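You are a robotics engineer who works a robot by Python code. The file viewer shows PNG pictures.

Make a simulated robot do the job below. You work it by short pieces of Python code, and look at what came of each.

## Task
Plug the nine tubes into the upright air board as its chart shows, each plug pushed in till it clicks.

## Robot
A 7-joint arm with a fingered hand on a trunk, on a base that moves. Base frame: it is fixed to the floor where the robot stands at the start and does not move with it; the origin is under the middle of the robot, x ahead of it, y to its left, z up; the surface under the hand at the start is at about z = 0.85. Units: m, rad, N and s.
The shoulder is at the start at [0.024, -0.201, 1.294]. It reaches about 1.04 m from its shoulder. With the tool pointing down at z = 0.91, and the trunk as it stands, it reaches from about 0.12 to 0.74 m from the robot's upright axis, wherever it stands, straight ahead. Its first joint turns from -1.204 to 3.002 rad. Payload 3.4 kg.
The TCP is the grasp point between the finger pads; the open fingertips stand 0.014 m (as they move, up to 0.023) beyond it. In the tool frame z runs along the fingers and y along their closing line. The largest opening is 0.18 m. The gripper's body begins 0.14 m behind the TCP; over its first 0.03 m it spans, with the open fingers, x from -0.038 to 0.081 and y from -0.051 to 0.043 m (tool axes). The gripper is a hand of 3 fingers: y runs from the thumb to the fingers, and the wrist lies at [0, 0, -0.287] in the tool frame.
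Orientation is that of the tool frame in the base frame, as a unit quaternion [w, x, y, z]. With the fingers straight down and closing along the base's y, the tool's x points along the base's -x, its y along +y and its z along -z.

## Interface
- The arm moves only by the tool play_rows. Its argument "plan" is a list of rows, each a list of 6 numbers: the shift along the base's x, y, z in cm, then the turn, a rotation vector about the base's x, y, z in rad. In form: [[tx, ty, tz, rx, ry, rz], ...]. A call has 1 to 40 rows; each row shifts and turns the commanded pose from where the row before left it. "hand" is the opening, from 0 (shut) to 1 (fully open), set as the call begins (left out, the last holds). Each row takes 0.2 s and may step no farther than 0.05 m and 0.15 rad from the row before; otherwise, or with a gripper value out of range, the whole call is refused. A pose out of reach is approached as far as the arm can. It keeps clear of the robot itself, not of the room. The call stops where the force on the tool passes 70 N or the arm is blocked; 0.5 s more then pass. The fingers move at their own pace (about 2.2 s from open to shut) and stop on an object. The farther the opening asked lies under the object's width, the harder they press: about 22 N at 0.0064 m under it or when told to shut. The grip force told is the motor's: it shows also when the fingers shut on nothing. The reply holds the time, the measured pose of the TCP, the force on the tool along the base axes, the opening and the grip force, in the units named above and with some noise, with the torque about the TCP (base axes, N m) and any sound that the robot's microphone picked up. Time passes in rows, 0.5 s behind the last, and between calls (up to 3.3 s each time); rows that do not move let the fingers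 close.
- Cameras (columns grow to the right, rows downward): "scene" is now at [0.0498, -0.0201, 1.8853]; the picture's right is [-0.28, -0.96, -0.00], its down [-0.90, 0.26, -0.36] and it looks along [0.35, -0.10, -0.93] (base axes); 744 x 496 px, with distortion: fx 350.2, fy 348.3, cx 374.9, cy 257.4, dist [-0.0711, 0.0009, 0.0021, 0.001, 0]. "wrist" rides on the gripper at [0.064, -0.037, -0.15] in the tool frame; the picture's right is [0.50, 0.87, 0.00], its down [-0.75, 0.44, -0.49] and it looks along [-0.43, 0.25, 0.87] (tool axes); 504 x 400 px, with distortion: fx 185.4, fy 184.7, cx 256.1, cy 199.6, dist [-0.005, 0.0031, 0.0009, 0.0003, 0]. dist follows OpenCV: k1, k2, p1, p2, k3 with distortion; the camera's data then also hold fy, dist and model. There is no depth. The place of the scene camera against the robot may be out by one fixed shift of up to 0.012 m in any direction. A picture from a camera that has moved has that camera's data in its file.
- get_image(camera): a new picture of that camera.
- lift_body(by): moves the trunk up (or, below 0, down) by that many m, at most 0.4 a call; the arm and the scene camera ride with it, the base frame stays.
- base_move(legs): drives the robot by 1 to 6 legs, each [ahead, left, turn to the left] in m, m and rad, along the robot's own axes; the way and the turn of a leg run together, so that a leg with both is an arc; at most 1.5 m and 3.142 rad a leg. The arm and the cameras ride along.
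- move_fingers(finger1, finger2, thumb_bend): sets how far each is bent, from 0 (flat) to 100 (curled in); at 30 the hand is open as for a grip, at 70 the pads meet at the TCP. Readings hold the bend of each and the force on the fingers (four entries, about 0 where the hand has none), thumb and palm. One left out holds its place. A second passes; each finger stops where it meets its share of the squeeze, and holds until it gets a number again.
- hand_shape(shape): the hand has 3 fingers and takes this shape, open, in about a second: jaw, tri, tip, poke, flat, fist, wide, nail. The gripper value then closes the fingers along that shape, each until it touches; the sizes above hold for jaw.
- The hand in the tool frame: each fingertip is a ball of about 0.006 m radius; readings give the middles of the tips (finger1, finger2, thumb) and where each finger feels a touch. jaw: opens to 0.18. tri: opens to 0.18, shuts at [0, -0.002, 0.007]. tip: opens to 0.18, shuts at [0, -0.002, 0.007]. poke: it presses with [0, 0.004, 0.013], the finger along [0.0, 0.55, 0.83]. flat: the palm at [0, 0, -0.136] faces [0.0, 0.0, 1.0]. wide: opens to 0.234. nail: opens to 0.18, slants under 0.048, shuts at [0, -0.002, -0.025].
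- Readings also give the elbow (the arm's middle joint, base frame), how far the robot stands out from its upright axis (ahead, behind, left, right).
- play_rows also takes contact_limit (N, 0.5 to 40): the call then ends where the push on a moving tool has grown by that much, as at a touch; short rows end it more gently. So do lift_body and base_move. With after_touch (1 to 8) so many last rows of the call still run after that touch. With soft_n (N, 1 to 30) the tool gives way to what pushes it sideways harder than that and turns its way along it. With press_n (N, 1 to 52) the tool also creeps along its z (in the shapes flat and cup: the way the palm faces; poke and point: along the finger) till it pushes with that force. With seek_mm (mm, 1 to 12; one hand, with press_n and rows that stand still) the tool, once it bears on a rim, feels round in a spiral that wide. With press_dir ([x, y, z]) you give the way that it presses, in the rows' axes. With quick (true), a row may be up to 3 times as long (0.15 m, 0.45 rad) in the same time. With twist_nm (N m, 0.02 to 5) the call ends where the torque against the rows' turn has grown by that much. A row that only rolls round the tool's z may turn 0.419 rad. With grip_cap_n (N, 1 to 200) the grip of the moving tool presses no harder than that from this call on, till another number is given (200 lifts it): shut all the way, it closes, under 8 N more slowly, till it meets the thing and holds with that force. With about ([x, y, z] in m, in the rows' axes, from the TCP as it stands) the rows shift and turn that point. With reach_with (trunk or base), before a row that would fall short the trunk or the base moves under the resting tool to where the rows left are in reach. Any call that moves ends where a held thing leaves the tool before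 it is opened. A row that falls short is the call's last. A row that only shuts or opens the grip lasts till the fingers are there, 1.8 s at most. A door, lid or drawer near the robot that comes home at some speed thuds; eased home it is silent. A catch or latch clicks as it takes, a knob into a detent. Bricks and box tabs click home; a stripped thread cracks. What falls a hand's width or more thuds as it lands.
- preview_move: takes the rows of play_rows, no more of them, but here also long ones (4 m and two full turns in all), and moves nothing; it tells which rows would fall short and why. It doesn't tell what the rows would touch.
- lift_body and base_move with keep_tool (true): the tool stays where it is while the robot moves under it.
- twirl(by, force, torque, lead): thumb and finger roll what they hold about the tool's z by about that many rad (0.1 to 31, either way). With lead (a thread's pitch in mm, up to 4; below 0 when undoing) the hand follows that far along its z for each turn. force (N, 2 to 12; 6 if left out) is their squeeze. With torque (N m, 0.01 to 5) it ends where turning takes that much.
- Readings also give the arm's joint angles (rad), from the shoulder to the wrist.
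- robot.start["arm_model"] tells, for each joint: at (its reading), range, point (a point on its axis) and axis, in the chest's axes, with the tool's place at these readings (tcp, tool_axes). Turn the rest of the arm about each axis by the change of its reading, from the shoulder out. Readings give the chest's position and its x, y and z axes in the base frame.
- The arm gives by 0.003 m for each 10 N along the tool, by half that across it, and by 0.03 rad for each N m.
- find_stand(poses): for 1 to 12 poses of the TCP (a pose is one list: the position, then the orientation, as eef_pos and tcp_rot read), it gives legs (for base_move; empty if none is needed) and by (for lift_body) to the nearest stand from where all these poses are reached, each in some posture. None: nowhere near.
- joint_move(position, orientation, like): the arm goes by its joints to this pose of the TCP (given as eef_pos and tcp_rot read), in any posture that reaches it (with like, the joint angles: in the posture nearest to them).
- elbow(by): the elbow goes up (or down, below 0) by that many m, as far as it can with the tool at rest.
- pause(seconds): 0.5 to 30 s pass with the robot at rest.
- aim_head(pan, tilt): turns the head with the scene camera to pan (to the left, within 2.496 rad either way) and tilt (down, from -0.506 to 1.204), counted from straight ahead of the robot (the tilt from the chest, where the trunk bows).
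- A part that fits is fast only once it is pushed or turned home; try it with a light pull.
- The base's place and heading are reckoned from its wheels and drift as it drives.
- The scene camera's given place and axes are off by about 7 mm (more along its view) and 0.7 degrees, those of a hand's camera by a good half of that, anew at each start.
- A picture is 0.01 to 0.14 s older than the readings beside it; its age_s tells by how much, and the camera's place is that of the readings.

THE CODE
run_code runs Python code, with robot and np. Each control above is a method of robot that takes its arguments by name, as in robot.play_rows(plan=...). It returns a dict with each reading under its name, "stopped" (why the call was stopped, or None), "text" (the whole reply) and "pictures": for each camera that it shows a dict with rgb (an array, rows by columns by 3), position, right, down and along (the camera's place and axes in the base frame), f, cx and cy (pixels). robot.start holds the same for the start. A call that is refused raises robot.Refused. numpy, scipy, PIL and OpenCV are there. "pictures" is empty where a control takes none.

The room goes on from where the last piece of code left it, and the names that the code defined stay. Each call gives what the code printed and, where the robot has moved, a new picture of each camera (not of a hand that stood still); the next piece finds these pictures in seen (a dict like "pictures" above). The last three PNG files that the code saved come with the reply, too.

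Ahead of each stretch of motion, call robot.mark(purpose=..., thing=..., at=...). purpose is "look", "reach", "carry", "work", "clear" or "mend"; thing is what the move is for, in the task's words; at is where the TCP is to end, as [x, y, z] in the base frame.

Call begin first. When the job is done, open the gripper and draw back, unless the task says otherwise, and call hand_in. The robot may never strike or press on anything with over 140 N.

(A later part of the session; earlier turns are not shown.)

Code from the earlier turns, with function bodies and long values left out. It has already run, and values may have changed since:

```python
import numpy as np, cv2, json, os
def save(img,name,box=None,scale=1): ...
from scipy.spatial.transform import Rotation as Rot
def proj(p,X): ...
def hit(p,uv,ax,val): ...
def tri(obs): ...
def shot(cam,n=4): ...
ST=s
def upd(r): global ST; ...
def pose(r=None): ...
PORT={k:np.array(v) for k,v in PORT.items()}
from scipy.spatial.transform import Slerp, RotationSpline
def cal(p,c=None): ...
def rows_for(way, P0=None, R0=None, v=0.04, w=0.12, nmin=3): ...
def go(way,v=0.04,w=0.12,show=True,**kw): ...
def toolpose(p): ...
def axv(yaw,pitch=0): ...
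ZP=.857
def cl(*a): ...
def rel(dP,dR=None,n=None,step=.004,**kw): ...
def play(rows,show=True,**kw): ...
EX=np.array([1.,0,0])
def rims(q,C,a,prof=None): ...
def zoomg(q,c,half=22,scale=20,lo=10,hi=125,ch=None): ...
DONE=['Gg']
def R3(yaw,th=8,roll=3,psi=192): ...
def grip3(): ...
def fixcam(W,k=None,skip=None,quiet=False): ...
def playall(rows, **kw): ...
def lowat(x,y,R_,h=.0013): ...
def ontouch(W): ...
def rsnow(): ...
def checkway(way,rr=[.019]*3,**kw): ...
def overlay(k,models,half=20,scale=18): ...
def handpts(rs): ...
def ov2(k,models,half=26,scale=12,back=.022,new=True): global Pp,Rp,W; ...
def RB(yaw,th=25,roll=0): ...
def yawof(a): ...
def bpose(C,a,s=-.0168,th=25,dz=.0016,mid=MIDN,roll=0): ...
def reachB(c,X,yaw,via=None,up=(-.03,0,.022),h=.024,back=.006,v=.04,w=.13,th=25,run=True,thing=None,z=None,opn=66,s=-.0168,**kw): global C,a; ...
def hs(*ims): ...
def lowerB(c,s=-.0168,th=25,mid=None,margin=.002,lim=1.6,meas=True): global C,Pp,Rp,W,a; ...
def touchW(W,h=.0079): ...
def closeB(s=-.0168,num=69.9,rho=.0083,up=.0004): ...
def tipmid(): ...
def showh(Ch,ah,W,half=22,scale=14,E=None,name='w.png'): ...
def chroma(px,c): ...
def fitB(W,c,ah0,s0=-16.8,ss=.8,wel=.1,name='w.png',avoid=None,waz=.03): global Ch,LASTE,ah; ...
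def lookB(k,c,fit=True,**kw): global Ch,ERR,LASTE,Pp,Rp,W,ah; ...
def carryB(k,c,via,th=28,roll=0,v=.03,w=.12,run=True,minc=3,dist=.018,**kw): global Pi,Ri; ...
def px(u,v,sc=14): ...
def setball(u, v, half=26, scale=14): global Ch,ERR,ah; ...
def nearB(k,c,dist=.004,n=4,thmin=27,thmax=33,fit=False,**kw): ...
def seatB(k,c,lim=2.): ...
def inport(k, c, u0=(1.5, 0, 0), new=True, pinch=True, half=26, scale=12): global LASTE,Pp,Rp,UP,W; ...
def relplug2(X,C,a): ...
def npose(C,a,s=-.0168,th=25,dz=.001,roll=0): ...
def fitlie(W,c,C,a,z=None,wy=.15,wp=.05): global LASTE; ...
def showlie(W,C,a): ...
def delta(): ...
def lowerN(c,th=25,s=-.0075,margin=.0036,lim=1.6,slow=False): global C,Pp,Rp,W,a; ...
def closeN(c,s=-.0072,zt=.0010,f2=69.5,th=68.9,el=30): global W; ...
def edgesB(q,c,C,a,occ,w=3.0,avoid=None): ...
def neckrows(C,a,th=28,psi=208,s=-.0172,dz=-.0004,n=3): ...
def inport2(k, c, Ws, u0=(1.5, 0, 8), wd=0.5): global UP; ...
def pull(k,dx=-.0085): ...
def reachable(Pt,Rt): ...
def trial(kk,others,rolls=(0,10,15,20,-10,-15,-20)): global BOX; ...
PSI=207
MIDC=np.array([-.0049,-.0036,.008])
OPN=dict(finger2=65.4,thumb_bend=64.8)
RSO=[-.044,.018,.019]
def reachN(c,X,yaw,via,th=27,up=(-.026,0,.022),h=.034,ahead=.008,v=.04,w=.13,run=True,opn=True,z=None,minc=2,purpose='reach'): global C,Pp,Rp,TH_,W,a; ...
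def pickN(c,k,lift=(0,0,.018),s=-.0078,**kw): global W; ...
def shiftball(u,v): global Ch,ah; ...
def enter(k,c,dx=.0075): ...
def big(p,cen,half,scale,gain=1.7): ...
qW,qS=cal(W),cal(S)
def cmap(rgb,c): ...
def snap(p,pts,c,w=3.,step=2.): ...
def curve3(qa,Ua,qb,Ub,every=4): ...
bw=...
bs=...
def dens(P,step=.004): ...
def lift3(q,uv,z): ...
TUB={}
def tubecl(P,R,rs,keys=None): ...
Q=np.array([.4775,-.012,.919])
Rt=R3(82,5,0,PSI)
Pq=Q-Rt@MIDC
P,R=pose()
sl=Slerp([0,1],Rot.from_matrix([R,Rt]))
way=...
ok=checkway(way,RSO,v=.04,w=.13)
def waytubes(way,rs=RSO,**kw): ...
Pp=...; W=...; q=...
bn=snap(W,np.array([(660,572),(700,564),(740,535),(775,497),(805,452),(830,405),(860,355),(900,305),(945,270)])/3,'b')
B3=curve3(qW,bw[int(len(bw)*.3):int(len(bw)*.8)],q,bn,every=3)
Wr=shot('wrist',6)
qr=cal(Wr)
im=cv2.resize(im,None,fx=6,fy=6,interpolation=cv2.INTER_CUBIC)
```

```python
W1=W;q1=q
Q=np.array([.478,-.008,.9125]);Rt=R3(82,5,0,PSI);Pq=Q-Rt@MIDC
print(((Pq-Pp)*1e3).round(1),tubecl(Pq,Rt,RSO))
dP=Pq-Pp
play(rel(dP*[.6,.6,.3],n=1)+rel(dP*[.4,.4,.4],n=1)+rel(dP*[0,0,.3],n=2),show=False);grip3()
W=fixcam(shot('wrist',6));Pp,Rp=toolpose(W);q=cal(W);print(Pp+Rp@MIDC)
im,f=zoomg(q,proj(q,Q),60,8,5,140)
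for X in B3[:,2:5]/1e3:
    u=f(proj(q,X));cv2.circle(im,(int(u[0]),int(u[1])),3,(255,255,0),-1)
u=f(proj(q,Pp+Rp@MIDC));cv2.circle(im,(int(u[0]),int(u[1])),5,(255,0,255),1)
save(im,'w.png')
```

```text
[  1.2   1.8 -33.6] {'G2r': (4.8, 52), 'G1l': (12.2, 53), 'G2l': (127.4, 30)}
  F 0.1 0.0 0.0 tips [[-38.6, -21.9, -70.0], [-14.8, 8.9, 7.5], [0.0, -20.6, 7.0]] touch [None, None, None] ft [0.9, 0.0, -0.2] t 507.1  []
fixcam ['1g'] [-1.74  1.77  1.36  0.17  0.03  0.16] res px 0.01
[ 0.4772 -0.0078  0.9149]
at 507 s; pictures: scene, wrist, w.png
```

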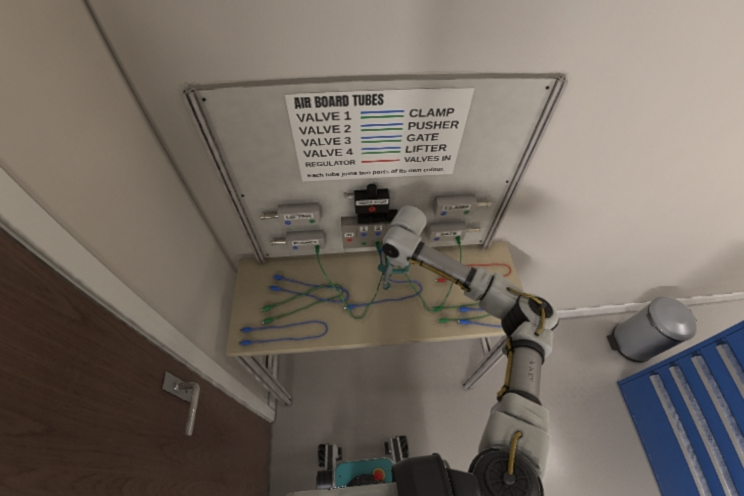

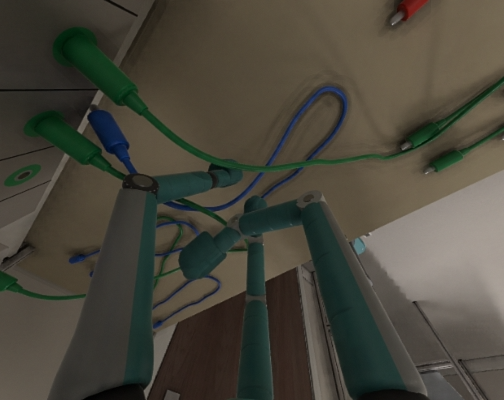

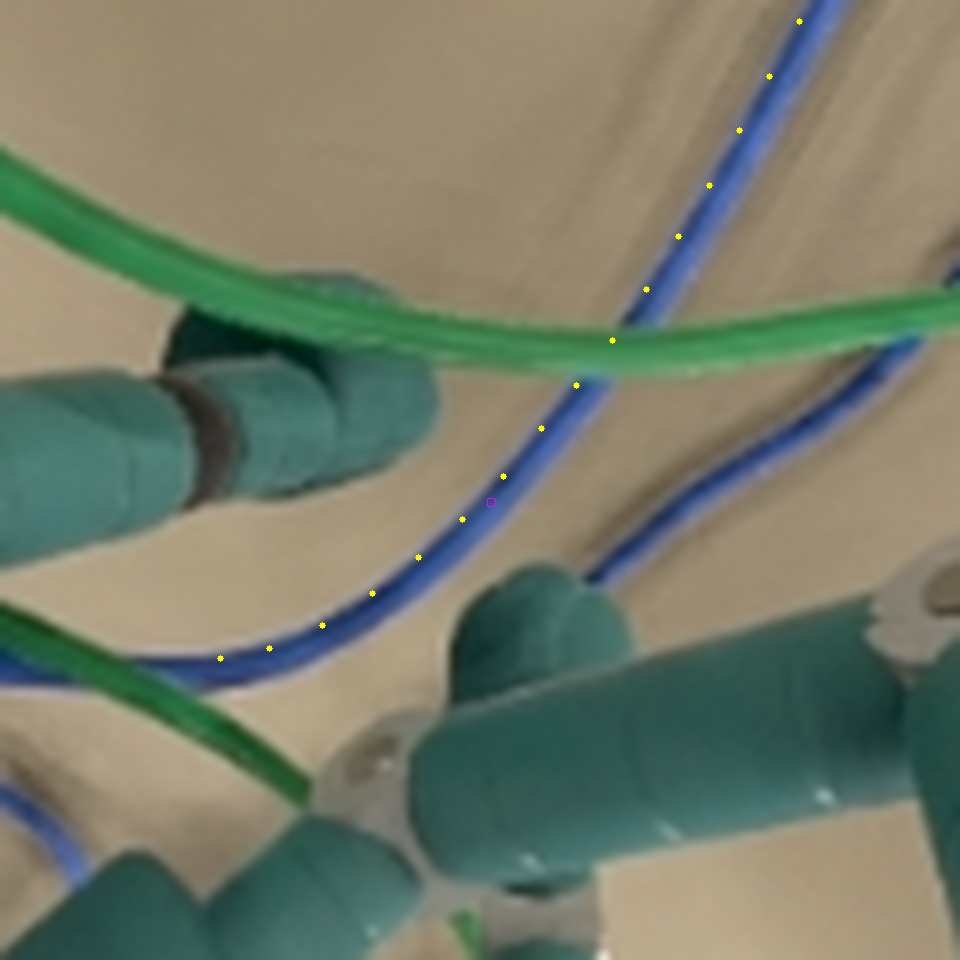

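```python
upd(robot.move_fingers(finger2=70.2,thumb_bend=70.2));grip3();print(ST['bend'])
F=ST['finger forces']
if min(F[1],F[4])>1.5:
    P,R=pose();way=[(P+[-.012,-.006,-.02],R),(P+[-.028,-.016,-.04],R)]
    waytubes(way,rsnow(),v=.01)
    playall(rows_for(way,v=.01));grip3()
W=shot('wrist',4);save(np.clip(W['rgb']*1.6,0,255).astype(np.uint8),'w.png',scale=2.5)
```

```text
F 0.1 0.1 0.0 tips [[-38.6, -21.9, -70.0], [-6.1, 4.1, 7.7], [0.4, -9.1, 7.8]] touch [None, None, None] ft [0.05, 0.11, -0.13] t 508.0  []
[100.0, 69.0, 69.0]
at 508 s; pictures: scene, wrist, w.png
```

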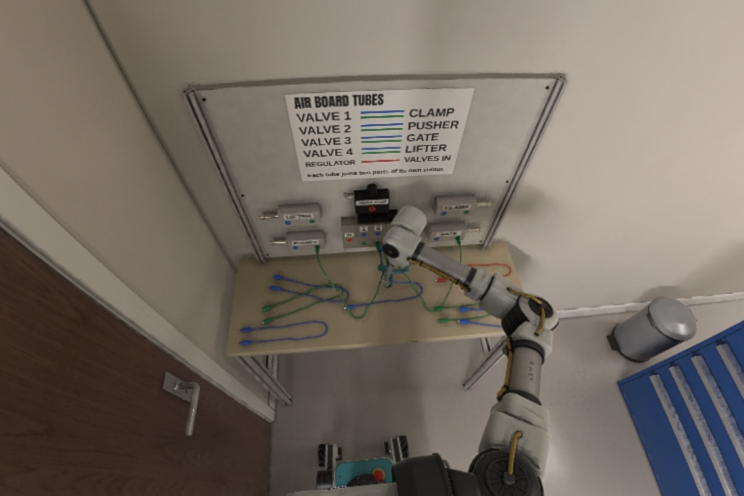

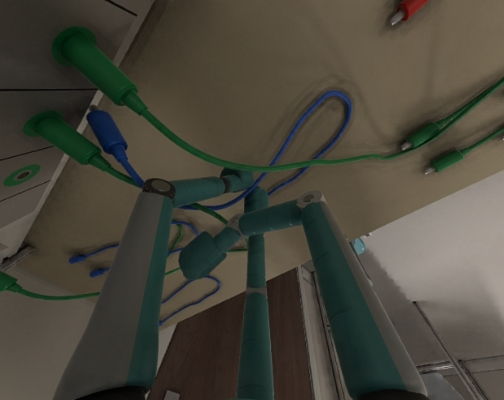

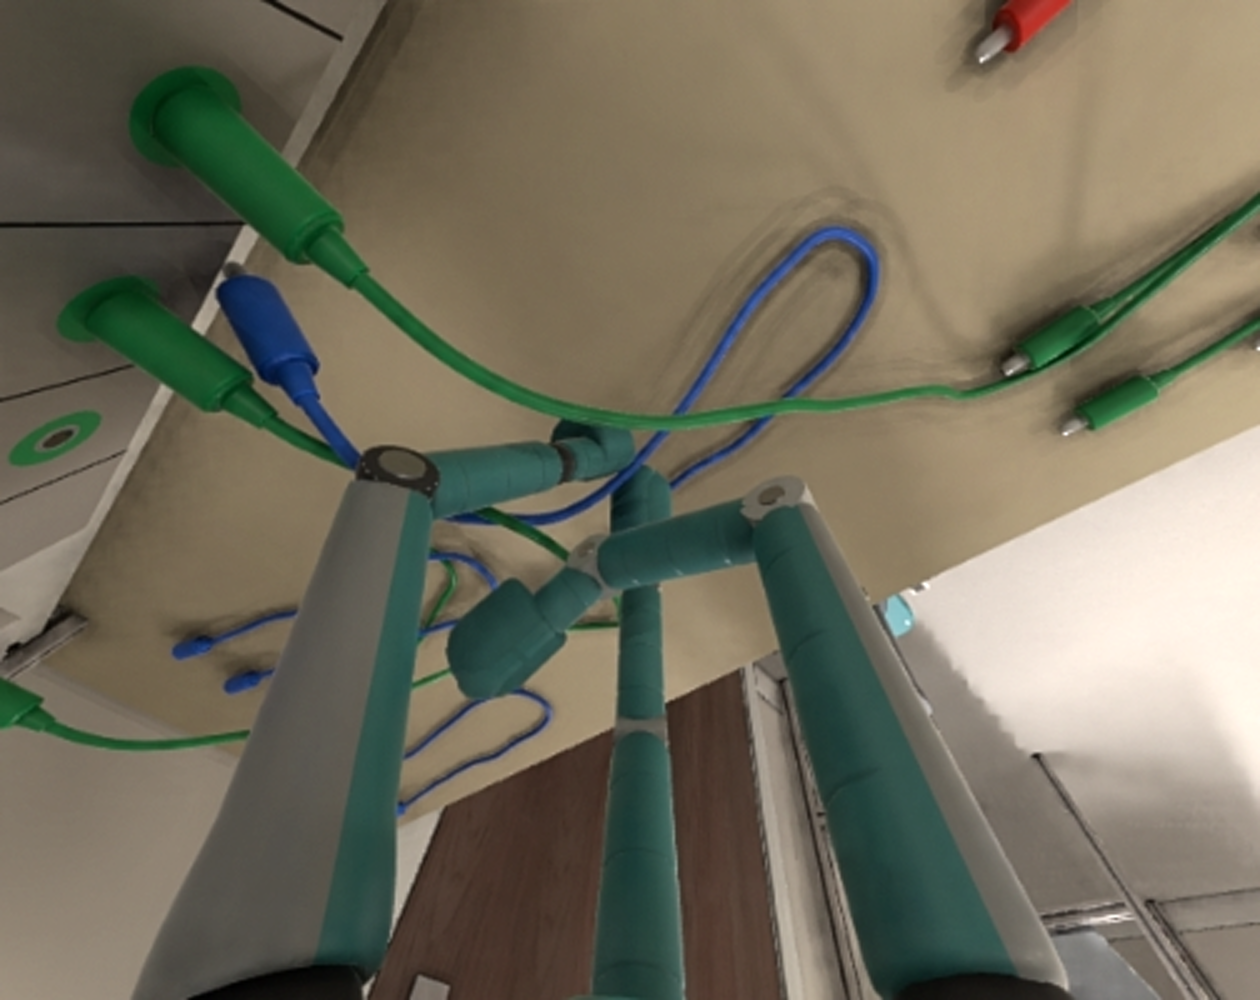

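```python
upd(robot.move_fingers(finger2=67.6,thumb_bend=67.4));grip3()
play(rel([0,.0005,.0035],n=1),show=False)
upd(robot.move_fingers(finger2=70.4,thumb_bend=70.4));grip3();print(ST['bend'])
F=ST['finger forces']
W=shot('wrist',6);im,f=zoomg(cal(W),(250,185),40,12,5,140);save(im,'w.png')
```

```text
F 0.0 0.0 0.0 tips [[-38.6, -21.9, -70.0], [-11.0, 6.2, 8.1], [0.2, -13.2, 8.2]] touch [None, None, None] ft [0.37, 0.0, -0.03] t 508.9  []
  F 0.0 0.1 0.0 tips [[-38.6, -21.9, -70.0], [-6.6, 5.6, 7.8], [-0.1, -8.5, 8.0]] touch [None, None, None] ft [0.08, -0.36, -0.04] t 510.4  []
[100.0, 69.0, 70.0]
at 512 s; pictures: scene, wrist, w.png
```

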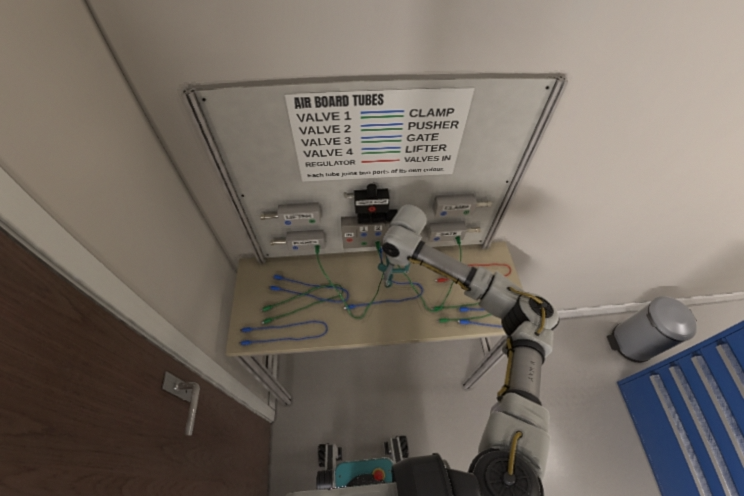

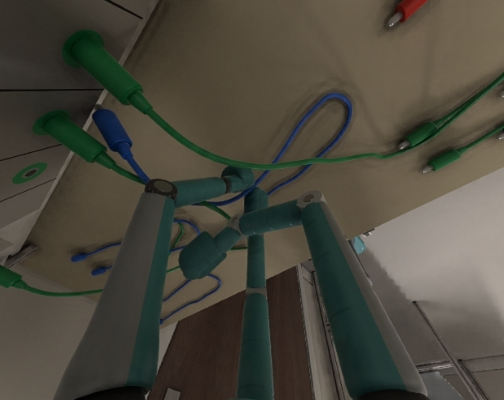

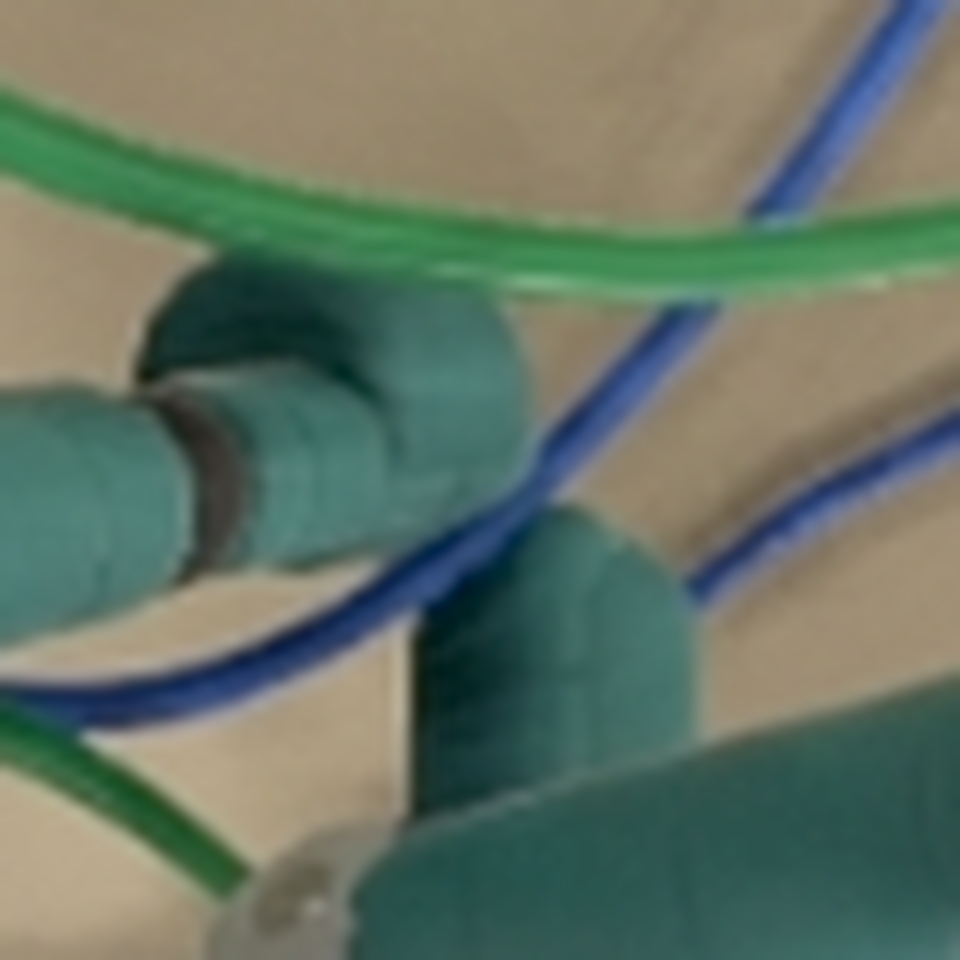

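```python
P,R=pose();way=[(P+[-.012,-.006,-.02],R),(P+[-.028,-.016,-.04],R)]
waytubes(way,rsnow(),v=.01);print(cl(way[-1][0],R,rsnow()))
playall(rows_for(way,v=.01));grip3()
W=shot('wrist',4);save(np.clip(W['rgb']*1.6,0,255).astype(np.uint8),'w.png',scale=2.5)
```

```text
tubes {'G2r': (10.0, 52, 0), 'G1l': (1.3, 57, 7)}
t3g 6.2 #55
  F 0.0 0.0 0.0 tips [[-38.6, -21.9, -70.0], [-6.6, 5.6, 7.8], [-0.1, -8.5, 8.0]] touch [None, None, None] ft [-0.4, 0.8, 0.6] t 517.2  []
at 517 s; pictures: scene, wrist, w.png
```

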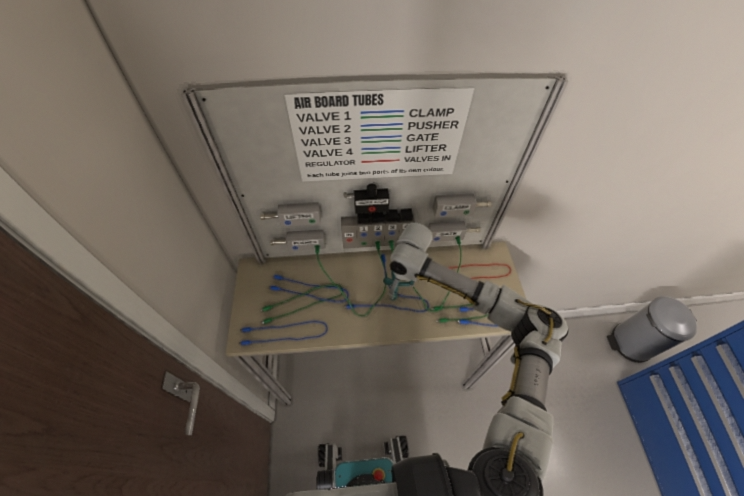

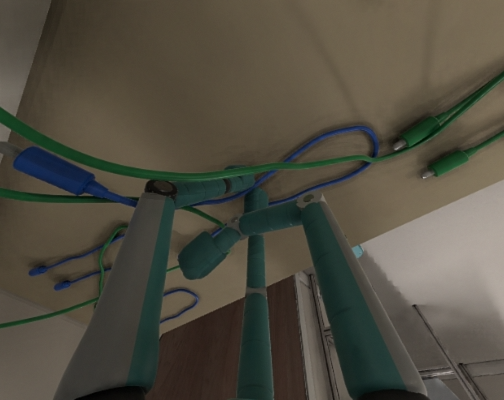

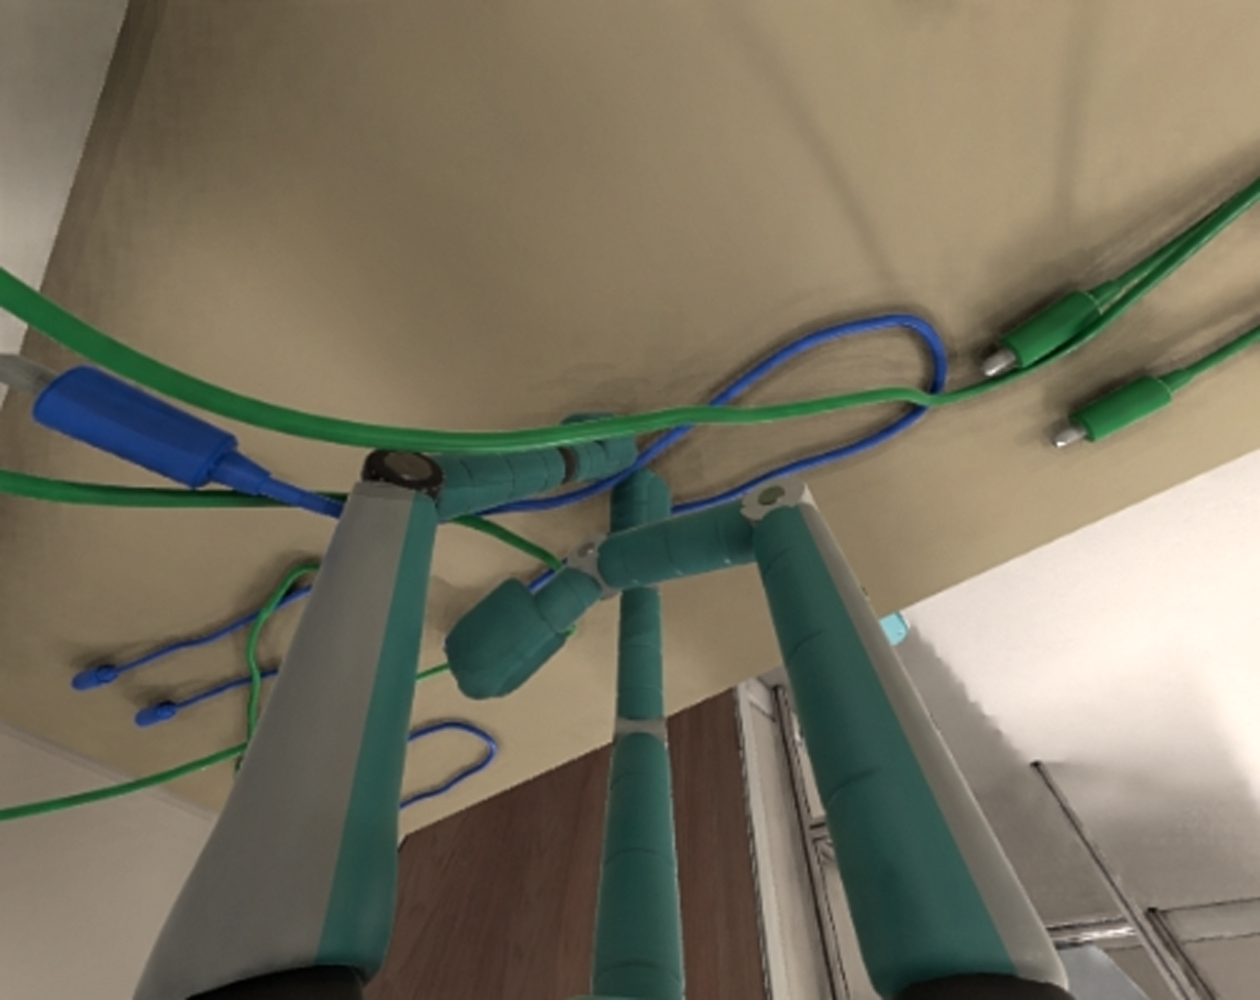

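```python
S=shot('scene',6);qS=cal(S);print(tri([(cal(W),np.array([56,171.])),(qS,np.array([383,259.]))]))
P,R=pose();print(P+R@MIDC)
for Qe,yw,th in (([.405,-.05,.866],90,0),([.415,-.055,.866],100,-5),([.42,-.06,.866],100,-12),([.40,-.055,.866],90,0),([.40,-.055,.866],100,0)):
    Rt=R3(yw,th,0,PSI);Pt=np.array(Qe)-Rt@MIDC;print(Qe,yw,th,cl(Pt,Rt,rsnow()),tubecl(Pt,Rt,rsnow()),robot.preview_move(plan=rows_for([(Pt,Rt)],v=.012))['text'][:40])
save(big(S,(385,285),(60,50),8),'s.png')
```

```text
(array([0.5404, 0.0068, 0.9525]), [array([7. , 1.7]), array([-0.1, -0.7])])
[ 0.4496 -0.0255  0.8777]
[0.405, -0.05, 0.866] 90 0 t3g 55.4 #55 {'G2r': (38.6, 55), 'G1l': (22.3, 55), 'G2l': (125.7, 0)} every row is in reach
fingertips at the 
[0.415, -0.055, 0.866] 100 -5 t3g 51.4 #57 {'G2r': (27.7, 55), 'G1l': (22.1, 12), 'G2l': (123.5, 0)} every row is in reach
fingertips at the 
[0.42, -0.06, 0.866] 100 -12 t3g 48.9 #57 {'G2r': (23.1, 55), 'G1l': (22.0, 11), 'G2l': (118.8, 0)} every row is in reach
fingertips at the 
[0.4, -0.055, 0.866] 90 0 t3g 60.3 #55 {'G2r': (45.1, 55), 'G1l': (22.5, 55), 'G2l': (128.7, 0)} every row is in reach
fingertips at the 
[0.4, -0.055, 0.866] 100 0 t3g 64.4 #55 {'G2r': (39.3, 55), 'G1l': (27.6, 12), 'G2l': (127.7, 0)} every row is in reach
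fingertips at the 
origin 325 235 scale 8
at 517 s; pictures: scene, wrist, s.png
```

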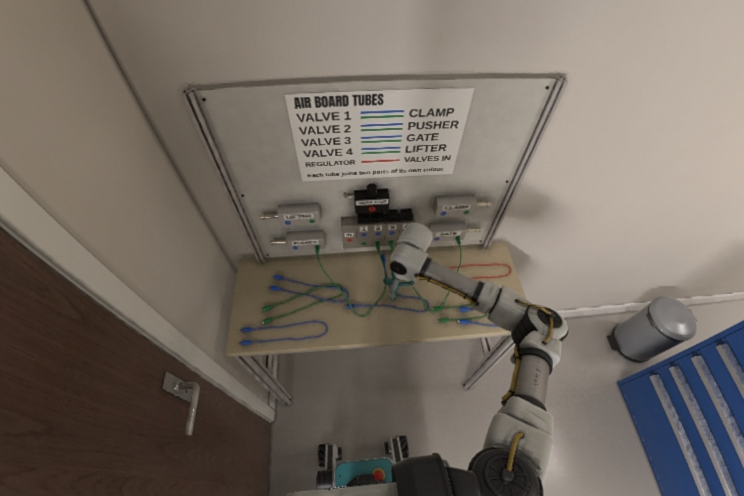

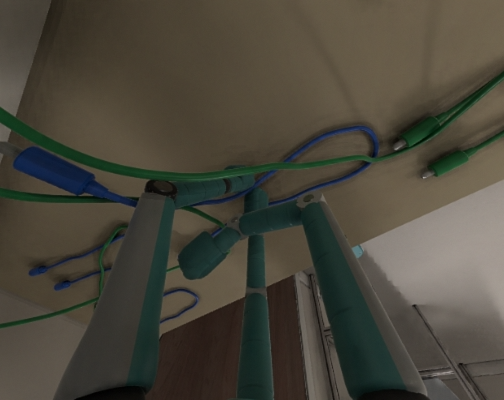

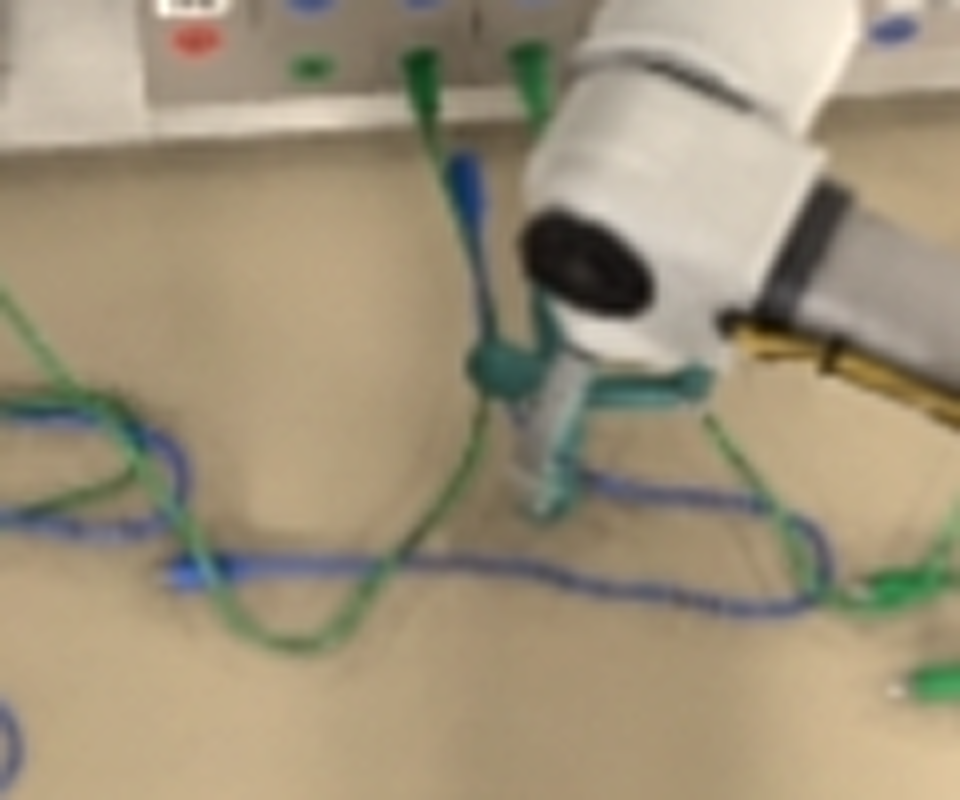

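```python
Rt=R3(98,-6,0,PSI);Pt=np.array([.418,-.062,.866])-Rt@MIDC
way=[(Pt,Rt)];waytubes(way,rsnow(),v=.01)
playall(rows_for(way,v=.01));grip3()
W=shot('wrist',4);S=shot('scene',6);save(hs(cv2.resize(np.clip(W['rgb']*1.6,0,255).astype(np.uint8),None,fx=2,fy=2),big(S,(385,285),(50,50),8)),'w.png')
```

```text
tubes {'G2r': (18.8, 0, 0), 'G1l': (2.8, 57, 0)}
  F 0.1 0.1 0.0 tips [[-38.6, -21.9, -70.0], [-6.6, 5.6, 7.8], [-0.1, -8.5, 8.0]] touch [None, None, None] ft [-0.7, -0.6, 0.2] t 519.2  []
origin 335 235 scale 8
at 519 s; pictures: scene, wrist, w.png
```

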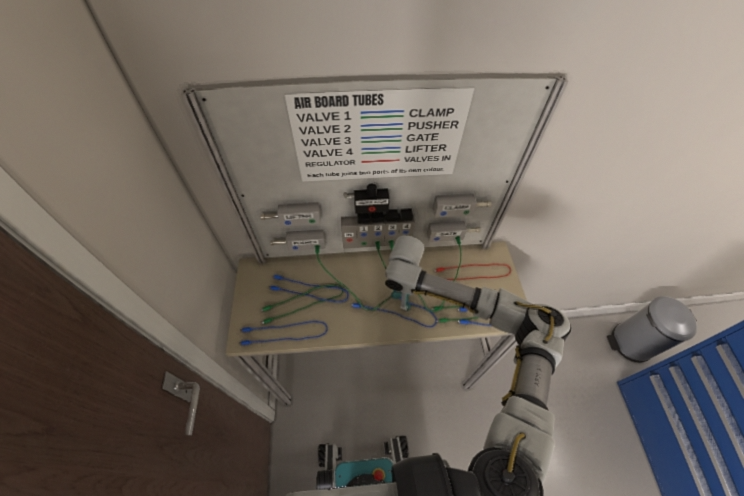

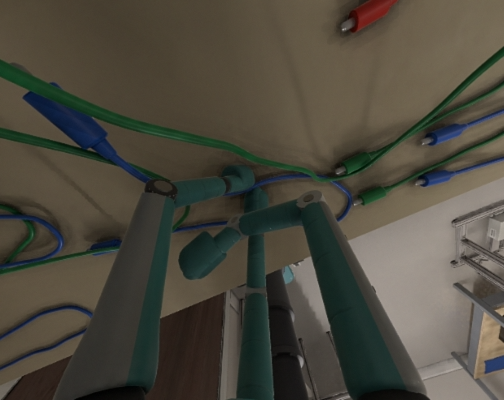

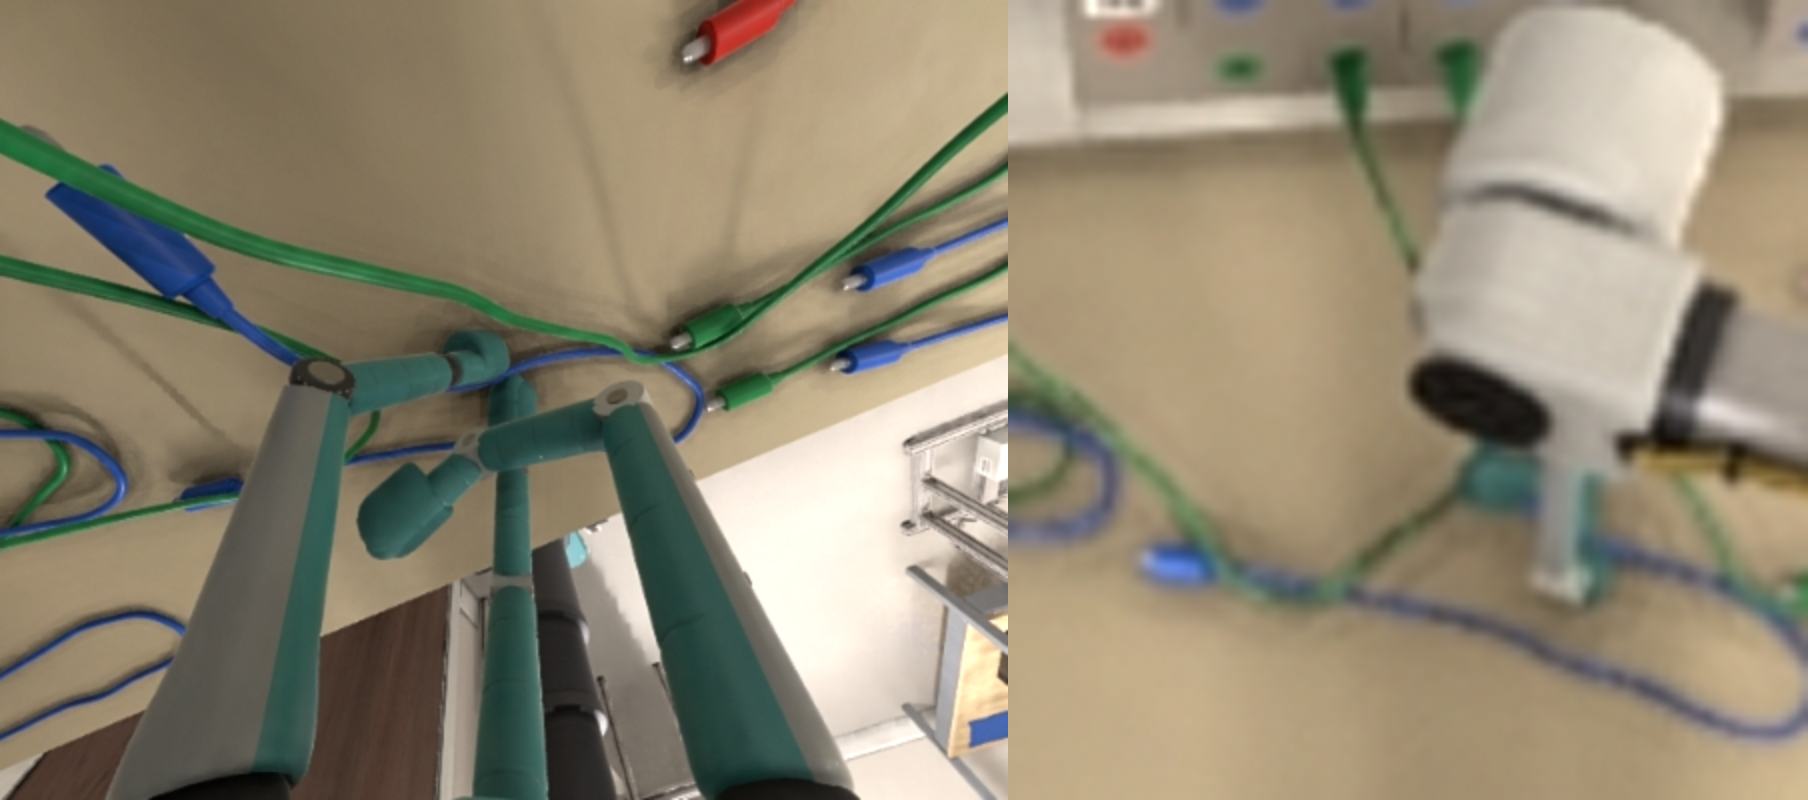

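```python
Rt=R3(92,-14,0,PSI);Pt=np.array([.385,-.085,.867])-Rt@MIDC
way=[(Pt,Rt)];waytubes(way,rsnow(),v=.01);print(cl(Pt,Rt,rsnow()),robot.preview_move(plan=rows_for(way,v=.01))['text'][:30])
playall(rows_for(way,v=.01));grip3()
def both(cen=(385,285)):
    global W,S
    W=shot('wrist',4);S=shot('scene',6);save(hs(cv2.resize(np.clip(W['rgb']*1.6,0,255).astype(np.uint8),None,fx=2,fy=2),big(S,cen,(50,50),8)),'w.png')
both()
```

```text
tubes {'G1l': (19.2, 11, 0)}
t3g 78.6 #55 every row is in reach
fingerti
  F 0.1 0.0 0.0 tips [[-38.6, -21.9, -70.0], [-7.2, 5.2, 7.4], [-0.1, -8.5, 8.0]] touch [None, None, None] ft [-0.3, 1.0, -0.3] t 521.0  []
origin 335 235 scale 8
at 521 s; pictures: scene, wrist, w.png
```

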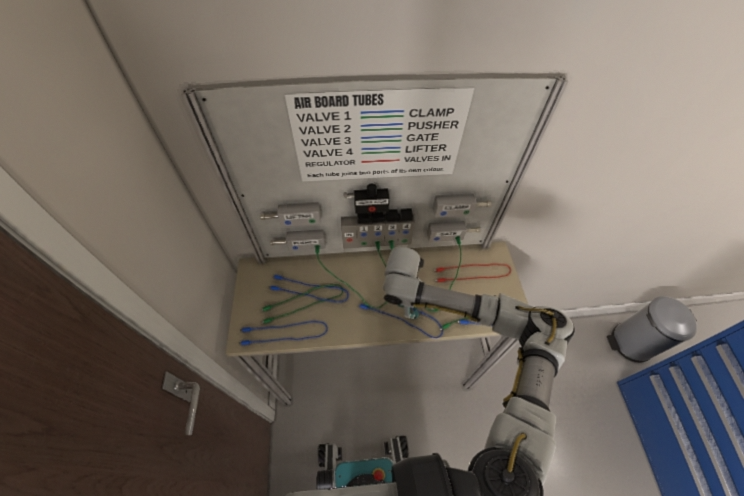

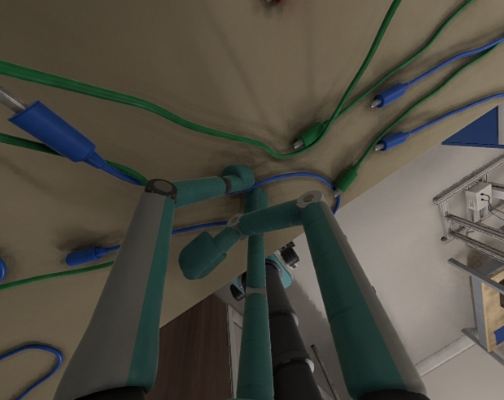

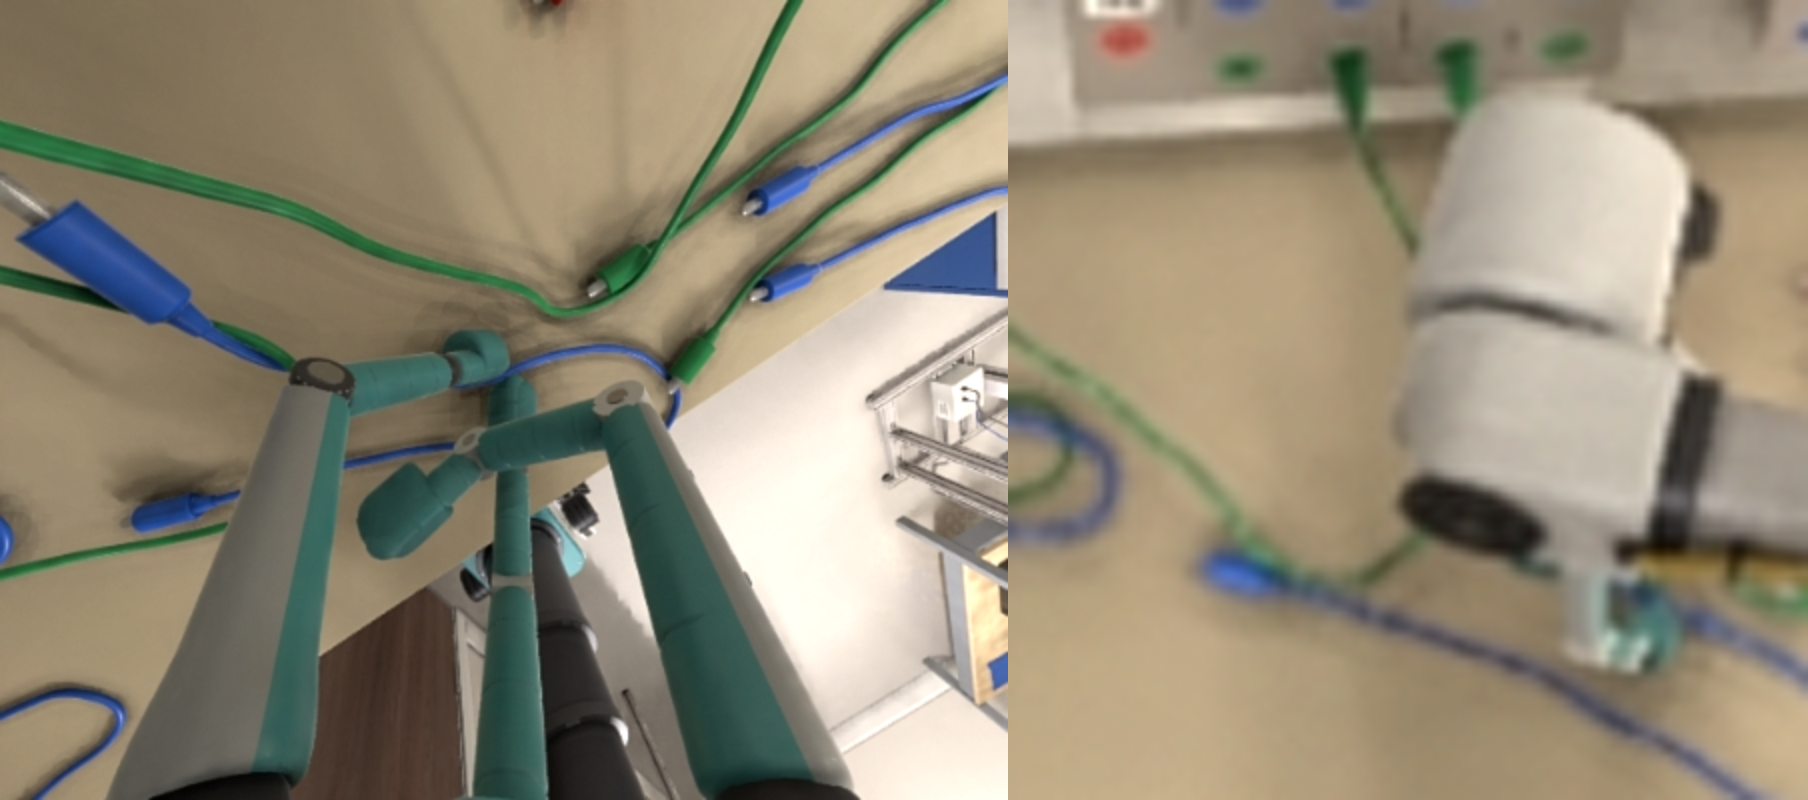

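```python
print(ST['joint angles'])
Rt=R3(104,-14,0,PSI);Pt=np.array([.358,-.082,.868])-Rt@MIDC
way=[(Pt,Rt)];t=robot.preview_move(plan=rows_for(way,v=.01))['text'];print(t[:200])
if 'every row is in reach' in t: playall(rows_for(way,v=.01));grip3();print(ST['joint angles'])
both((385,300))
```

```text
[1.183, 0.723, -1.459, 1.922, 1.131, -1.751, -2.457]
every row is in reach
fingertips at the last pose, as now bent (base frame): [[0.346, -0.027, 0.933], [0.351, -0.086, 0.868], [0.365, -0.082, 0.868]]
  F 0.0 0.0 0.1 tips [[-38.6, -21.9, -70.0], [-7.4, 5.2, 7.8], [-0.1, -8.5, 8.0]] touch [None, None, None] ft [-0.3, 0.3, 0.2] t 522.6  []
[1.175, 0.773, -1.497, 2.051, 1.08, -1.73, -2.587]
origin 335 250 scale 8
at 523 s; pictures: scene, wrist, w.png
```

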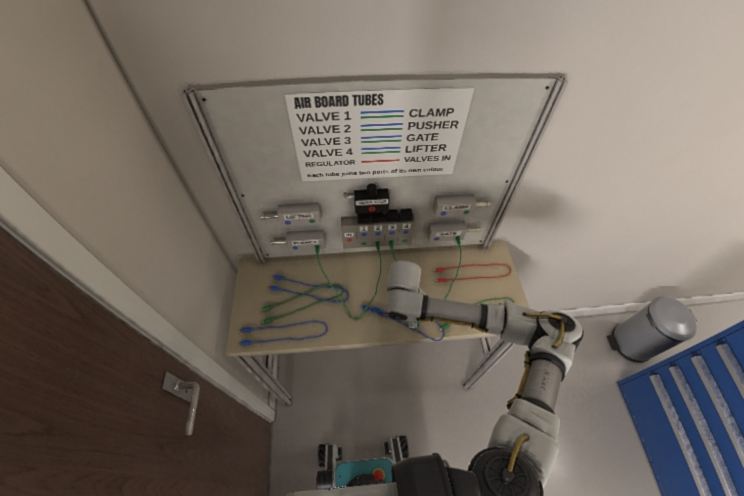

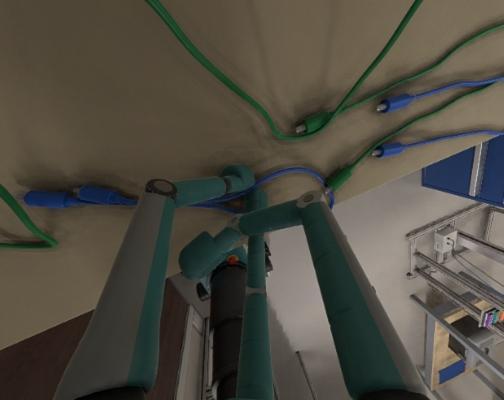

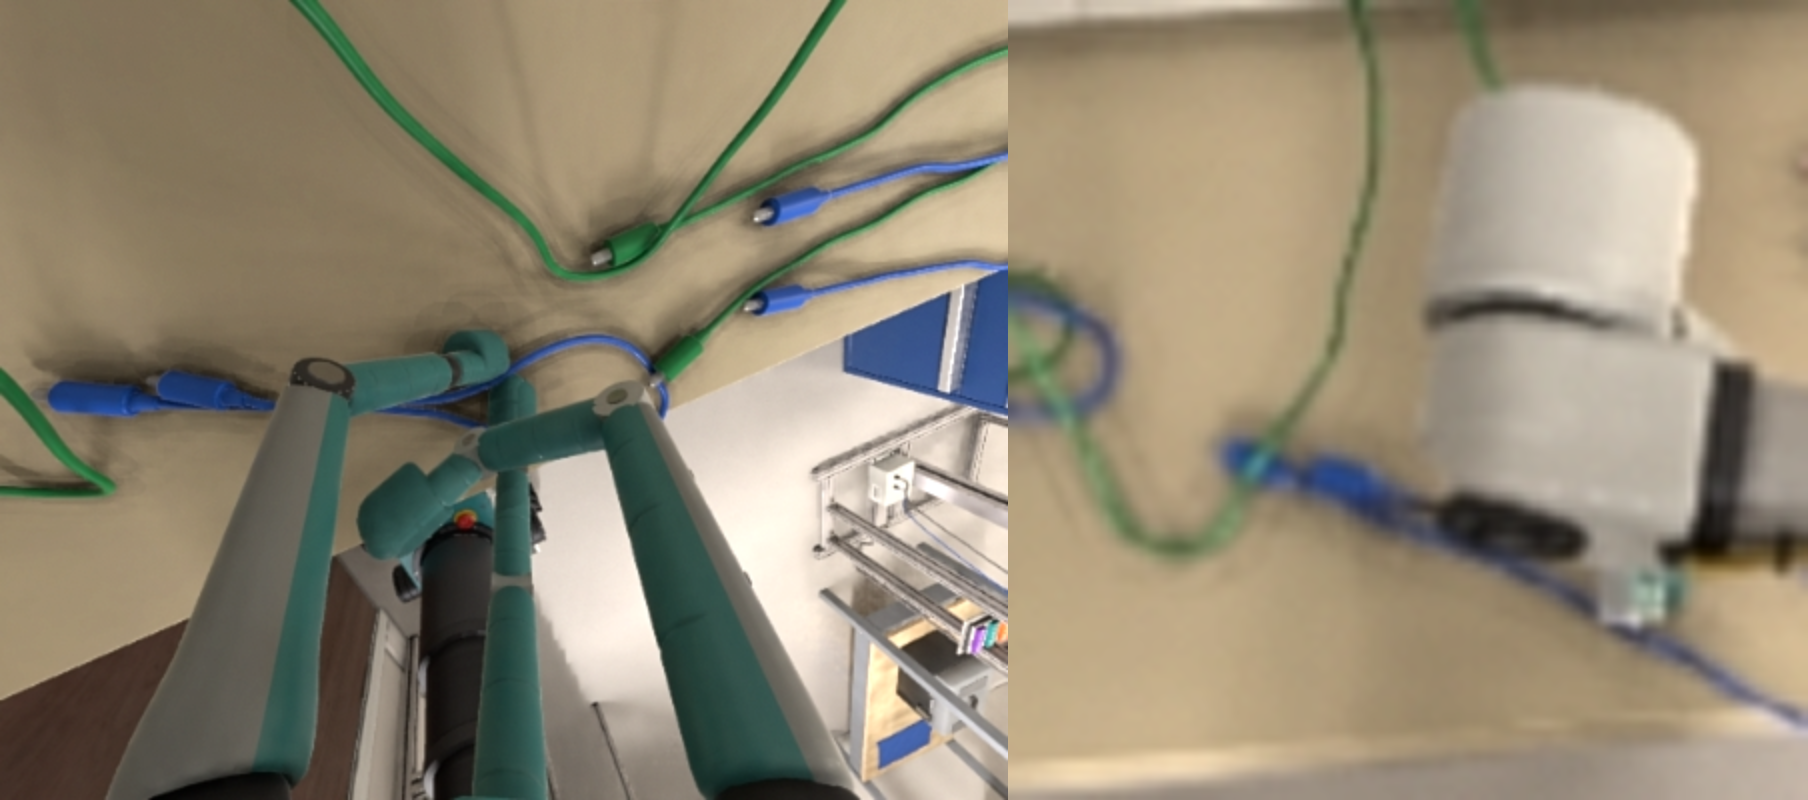

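```python
W=shot('wrist',6);q=cal(W);qS=cal(S)
print([hit(q,np.array(u)/2.,ZP).round(4) if False else lift3(q,np.array(u)/2.,ZP).round(4) for u in [(95,398),(190,388),(240,400),(585,340),(665,400),(685,355),(630,243),(790,205),(780,300)]])
print(tri([(q,np.array([111,491.])/2),(qS,np.array([335+(1180-1008)/8,250+550/8]))]))
g2r=snap(S,[(378.5,251),(380,262),(380.5,273),(377.5,284),(375,296),(369,304),(365,311),(361,317),(357,318.5)],'g',w=2,step=1)
print(np.array([lift3(qS,u,z) for u,z in zip(g2r[::8],np.interp(np.arange(len(g2r[::8])),np.linspace(0,len(g2r[::8])-1,8),[.974,.968,.955,.94,.922,.902,.885,.875]))]).round(3))
for X in ([.45,0],[.45,.015],[.44,.0],[.46,-.01],[.44,-.015]):
    for yw in (45,60,75):
        Cc=np.array([*X,ZP]);P_,R_=npose(Cc,axv(yw),s=-.007,th=27);print(X,yw,cl(P_,R_,RSO),tubecl(P_,R_,RSO,('G2r','G1l')))
for yw in (70,80):
  for th in (20,27):
    Cc=np.array([.427,.062,ZP]);P_,R_=npose(Cc,axv(yw),s=-.007,th=th);print('front',yw,th,tubecl(P_,R_,RSO))
```

```text
[array([0.4144, 0.0764, 0.857 ]), array([0.4042, 0.043 , 0.857 ]), array([0.3916, 0.0288, 0.857 ]), array([ 0.3552, -0.1299,  0.857 ]), array([ 0.3032, -0.1653,  0.857 ]), array([ 0.3248, -0.1817,  0.857 ]), array([ 0.3916, -0.1638,  0.857 ]), array([ 0.3798, -0.2499,  0.857 ]), array([ 0.3332, -0.2416,  0.857 ])]
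(array([0.3759, 0.1052, 0.8529]), [array([-2.5, -0.3]), array([0.3, 0.4])])
[[0.555 0.021 0.974]
 [0.528 0.018 0.969]
 [0.502 0.019 0.961]
 [0.48  0.024 0.95 ]
 [0.459 0.032 0.938]
 [0.438 0.039 0.924]
 [0.423 0.049 0.909]
 [0.408 0.066 0.894]
 [0.391 0.081 0.883]
 [0.373 0.095 0.875]]
[0.45, 0] 45 t3g 45.5 #55 {'G2r': (16.0, 30), 'G1l': (-6.0, 55)}
[0.45, 0] 60 t3g 31.9 #55 {'G2r': (25.4, 0), 'G1l': (-10.5, 57)}
[0.45, 0] 75 t3g 20.8 #57 {'G2r': (24.7, 0), 'G1l': (-10.2, 58)}
[0.45, 0.015] 45 t3g 41.4 #55 {'G2r': (2.9, 30), 'G1l': (5.6, 55)}
[0.45, 0.015] 60 t3g 29.3 #55 {'G2r': (13.2, 30), 'G1l': (0.9, 57)}
[0.45, 0.015] 75 t3g 19.3 #57 {'G2r': (12.6, 1), 'G1l': (-1.5, 58)}
[0.44, 0.0] 45 t3g 54.0 #55 {'G2r': (20.8, 30), 'G1l': (-0.6, 55)}
[0.44, 0.0] 60 t3g 40.1 #55 {'G2r': (31.0, 0), 'G1l': (-2.5, 57)}
[0.44, 0.0] 75 t3g 28.7 #55 {'G2r': (30.2, 0), 'G1l': (-4.5, 57)}
[0.46, -0.01] 45 t3g 42.9 #55 {'G2r': (19.3, 31), 'G1l': (-6.9, 57)}
[0.46, -0.01] 60 t3g 29.8 #55 {'G2r': (29.6, 0), 'G1l': (-5.0, 57)}
[0.46, -0.01] 75 t3g 18.0 #57 {'G2r': (29.2, 0), 'G1l': (-8.7, 13)}
[0.44, -0.015] 45 t3g 60.6 #55 {'G2r': (33.8, 30), 'G1l': (-8.3, 55)}
[0.44, -0.015] 60 t3g 46.2 #55 {'G2r': (43.2, 0), 'G1l': (-10.8, 55)}
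[0.44, -0.015] 75 t3g 32.8 #55 {'G2r': (42.5, 0), 'G1l': (-12.8, 57)}
front 70 20 {'G2r': (-7.1, 8), 'G1l': (40.1, 72), 'G2l': (33.8, 27)}
front 70 27 {'G2r': (-11.7, 55), 'G1l': (35.0, 72), 'G2l': (35.9, 27)}
front 80 20 {'G2r': (-8.5, 27), 'G1l': (28.6, 72), 'G2l': (37.6, 27)}
front 80 27 {'G2r': (-9.5, 6), 'G1l': (23.0, 72), 'G2l': (40.4, 27)}
at 523 s; pictures: none, as the robot has not moved
```

```python
TUB['G2r']=dens([[.555,.021,.974],[.528,.018,.969],[.502,.019,.961],[.48,.024,.95],[.459,.032,.938],[.438,.039,.924],[.423,.049,.909],[.408,.066,.894],[.391,.081,.883],[.373,.098,.872]])
def ppose(Q,yw,th): R=R3(yw,th,0,PSI);return np.array(Q)-R@MIDC,R
way=[ppose([.365,-.075,.91],92,-8),ppose([.385,-.068,.945],66,2)]
waytubes(way,rsnow(),v=.016,w=.1);ok=checkway(way,rsnow(),v=.016,w=.1)
print(tubecl(*ppose([.385,-.085,.864],60,5),RSO))
if ok>3: playall(rows_for(way,v=.016,w=.1));grip3()
both((385,300))
```

```text
tubes {}
  way: 10 rows, least clearance t3g 89.9 #55 at row 6 | every row is in reach
{'G2r': (93.8, 0), 'G1l': (-7.6, 50), 'G2l': (144.7, 33)}
  F 0.0 0.1 0.0 tips [[-38.6, -21.9, -70.0], [-7.4, 5.2, 7.8], [-0.1, -8.5, 8.0]] touch [None, None, None] ft [0.3, 0.6, 0.4] t 525.1  []
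origin 335 250 scale 8
at 525 s; pictures: scene, wrist, w.png
```

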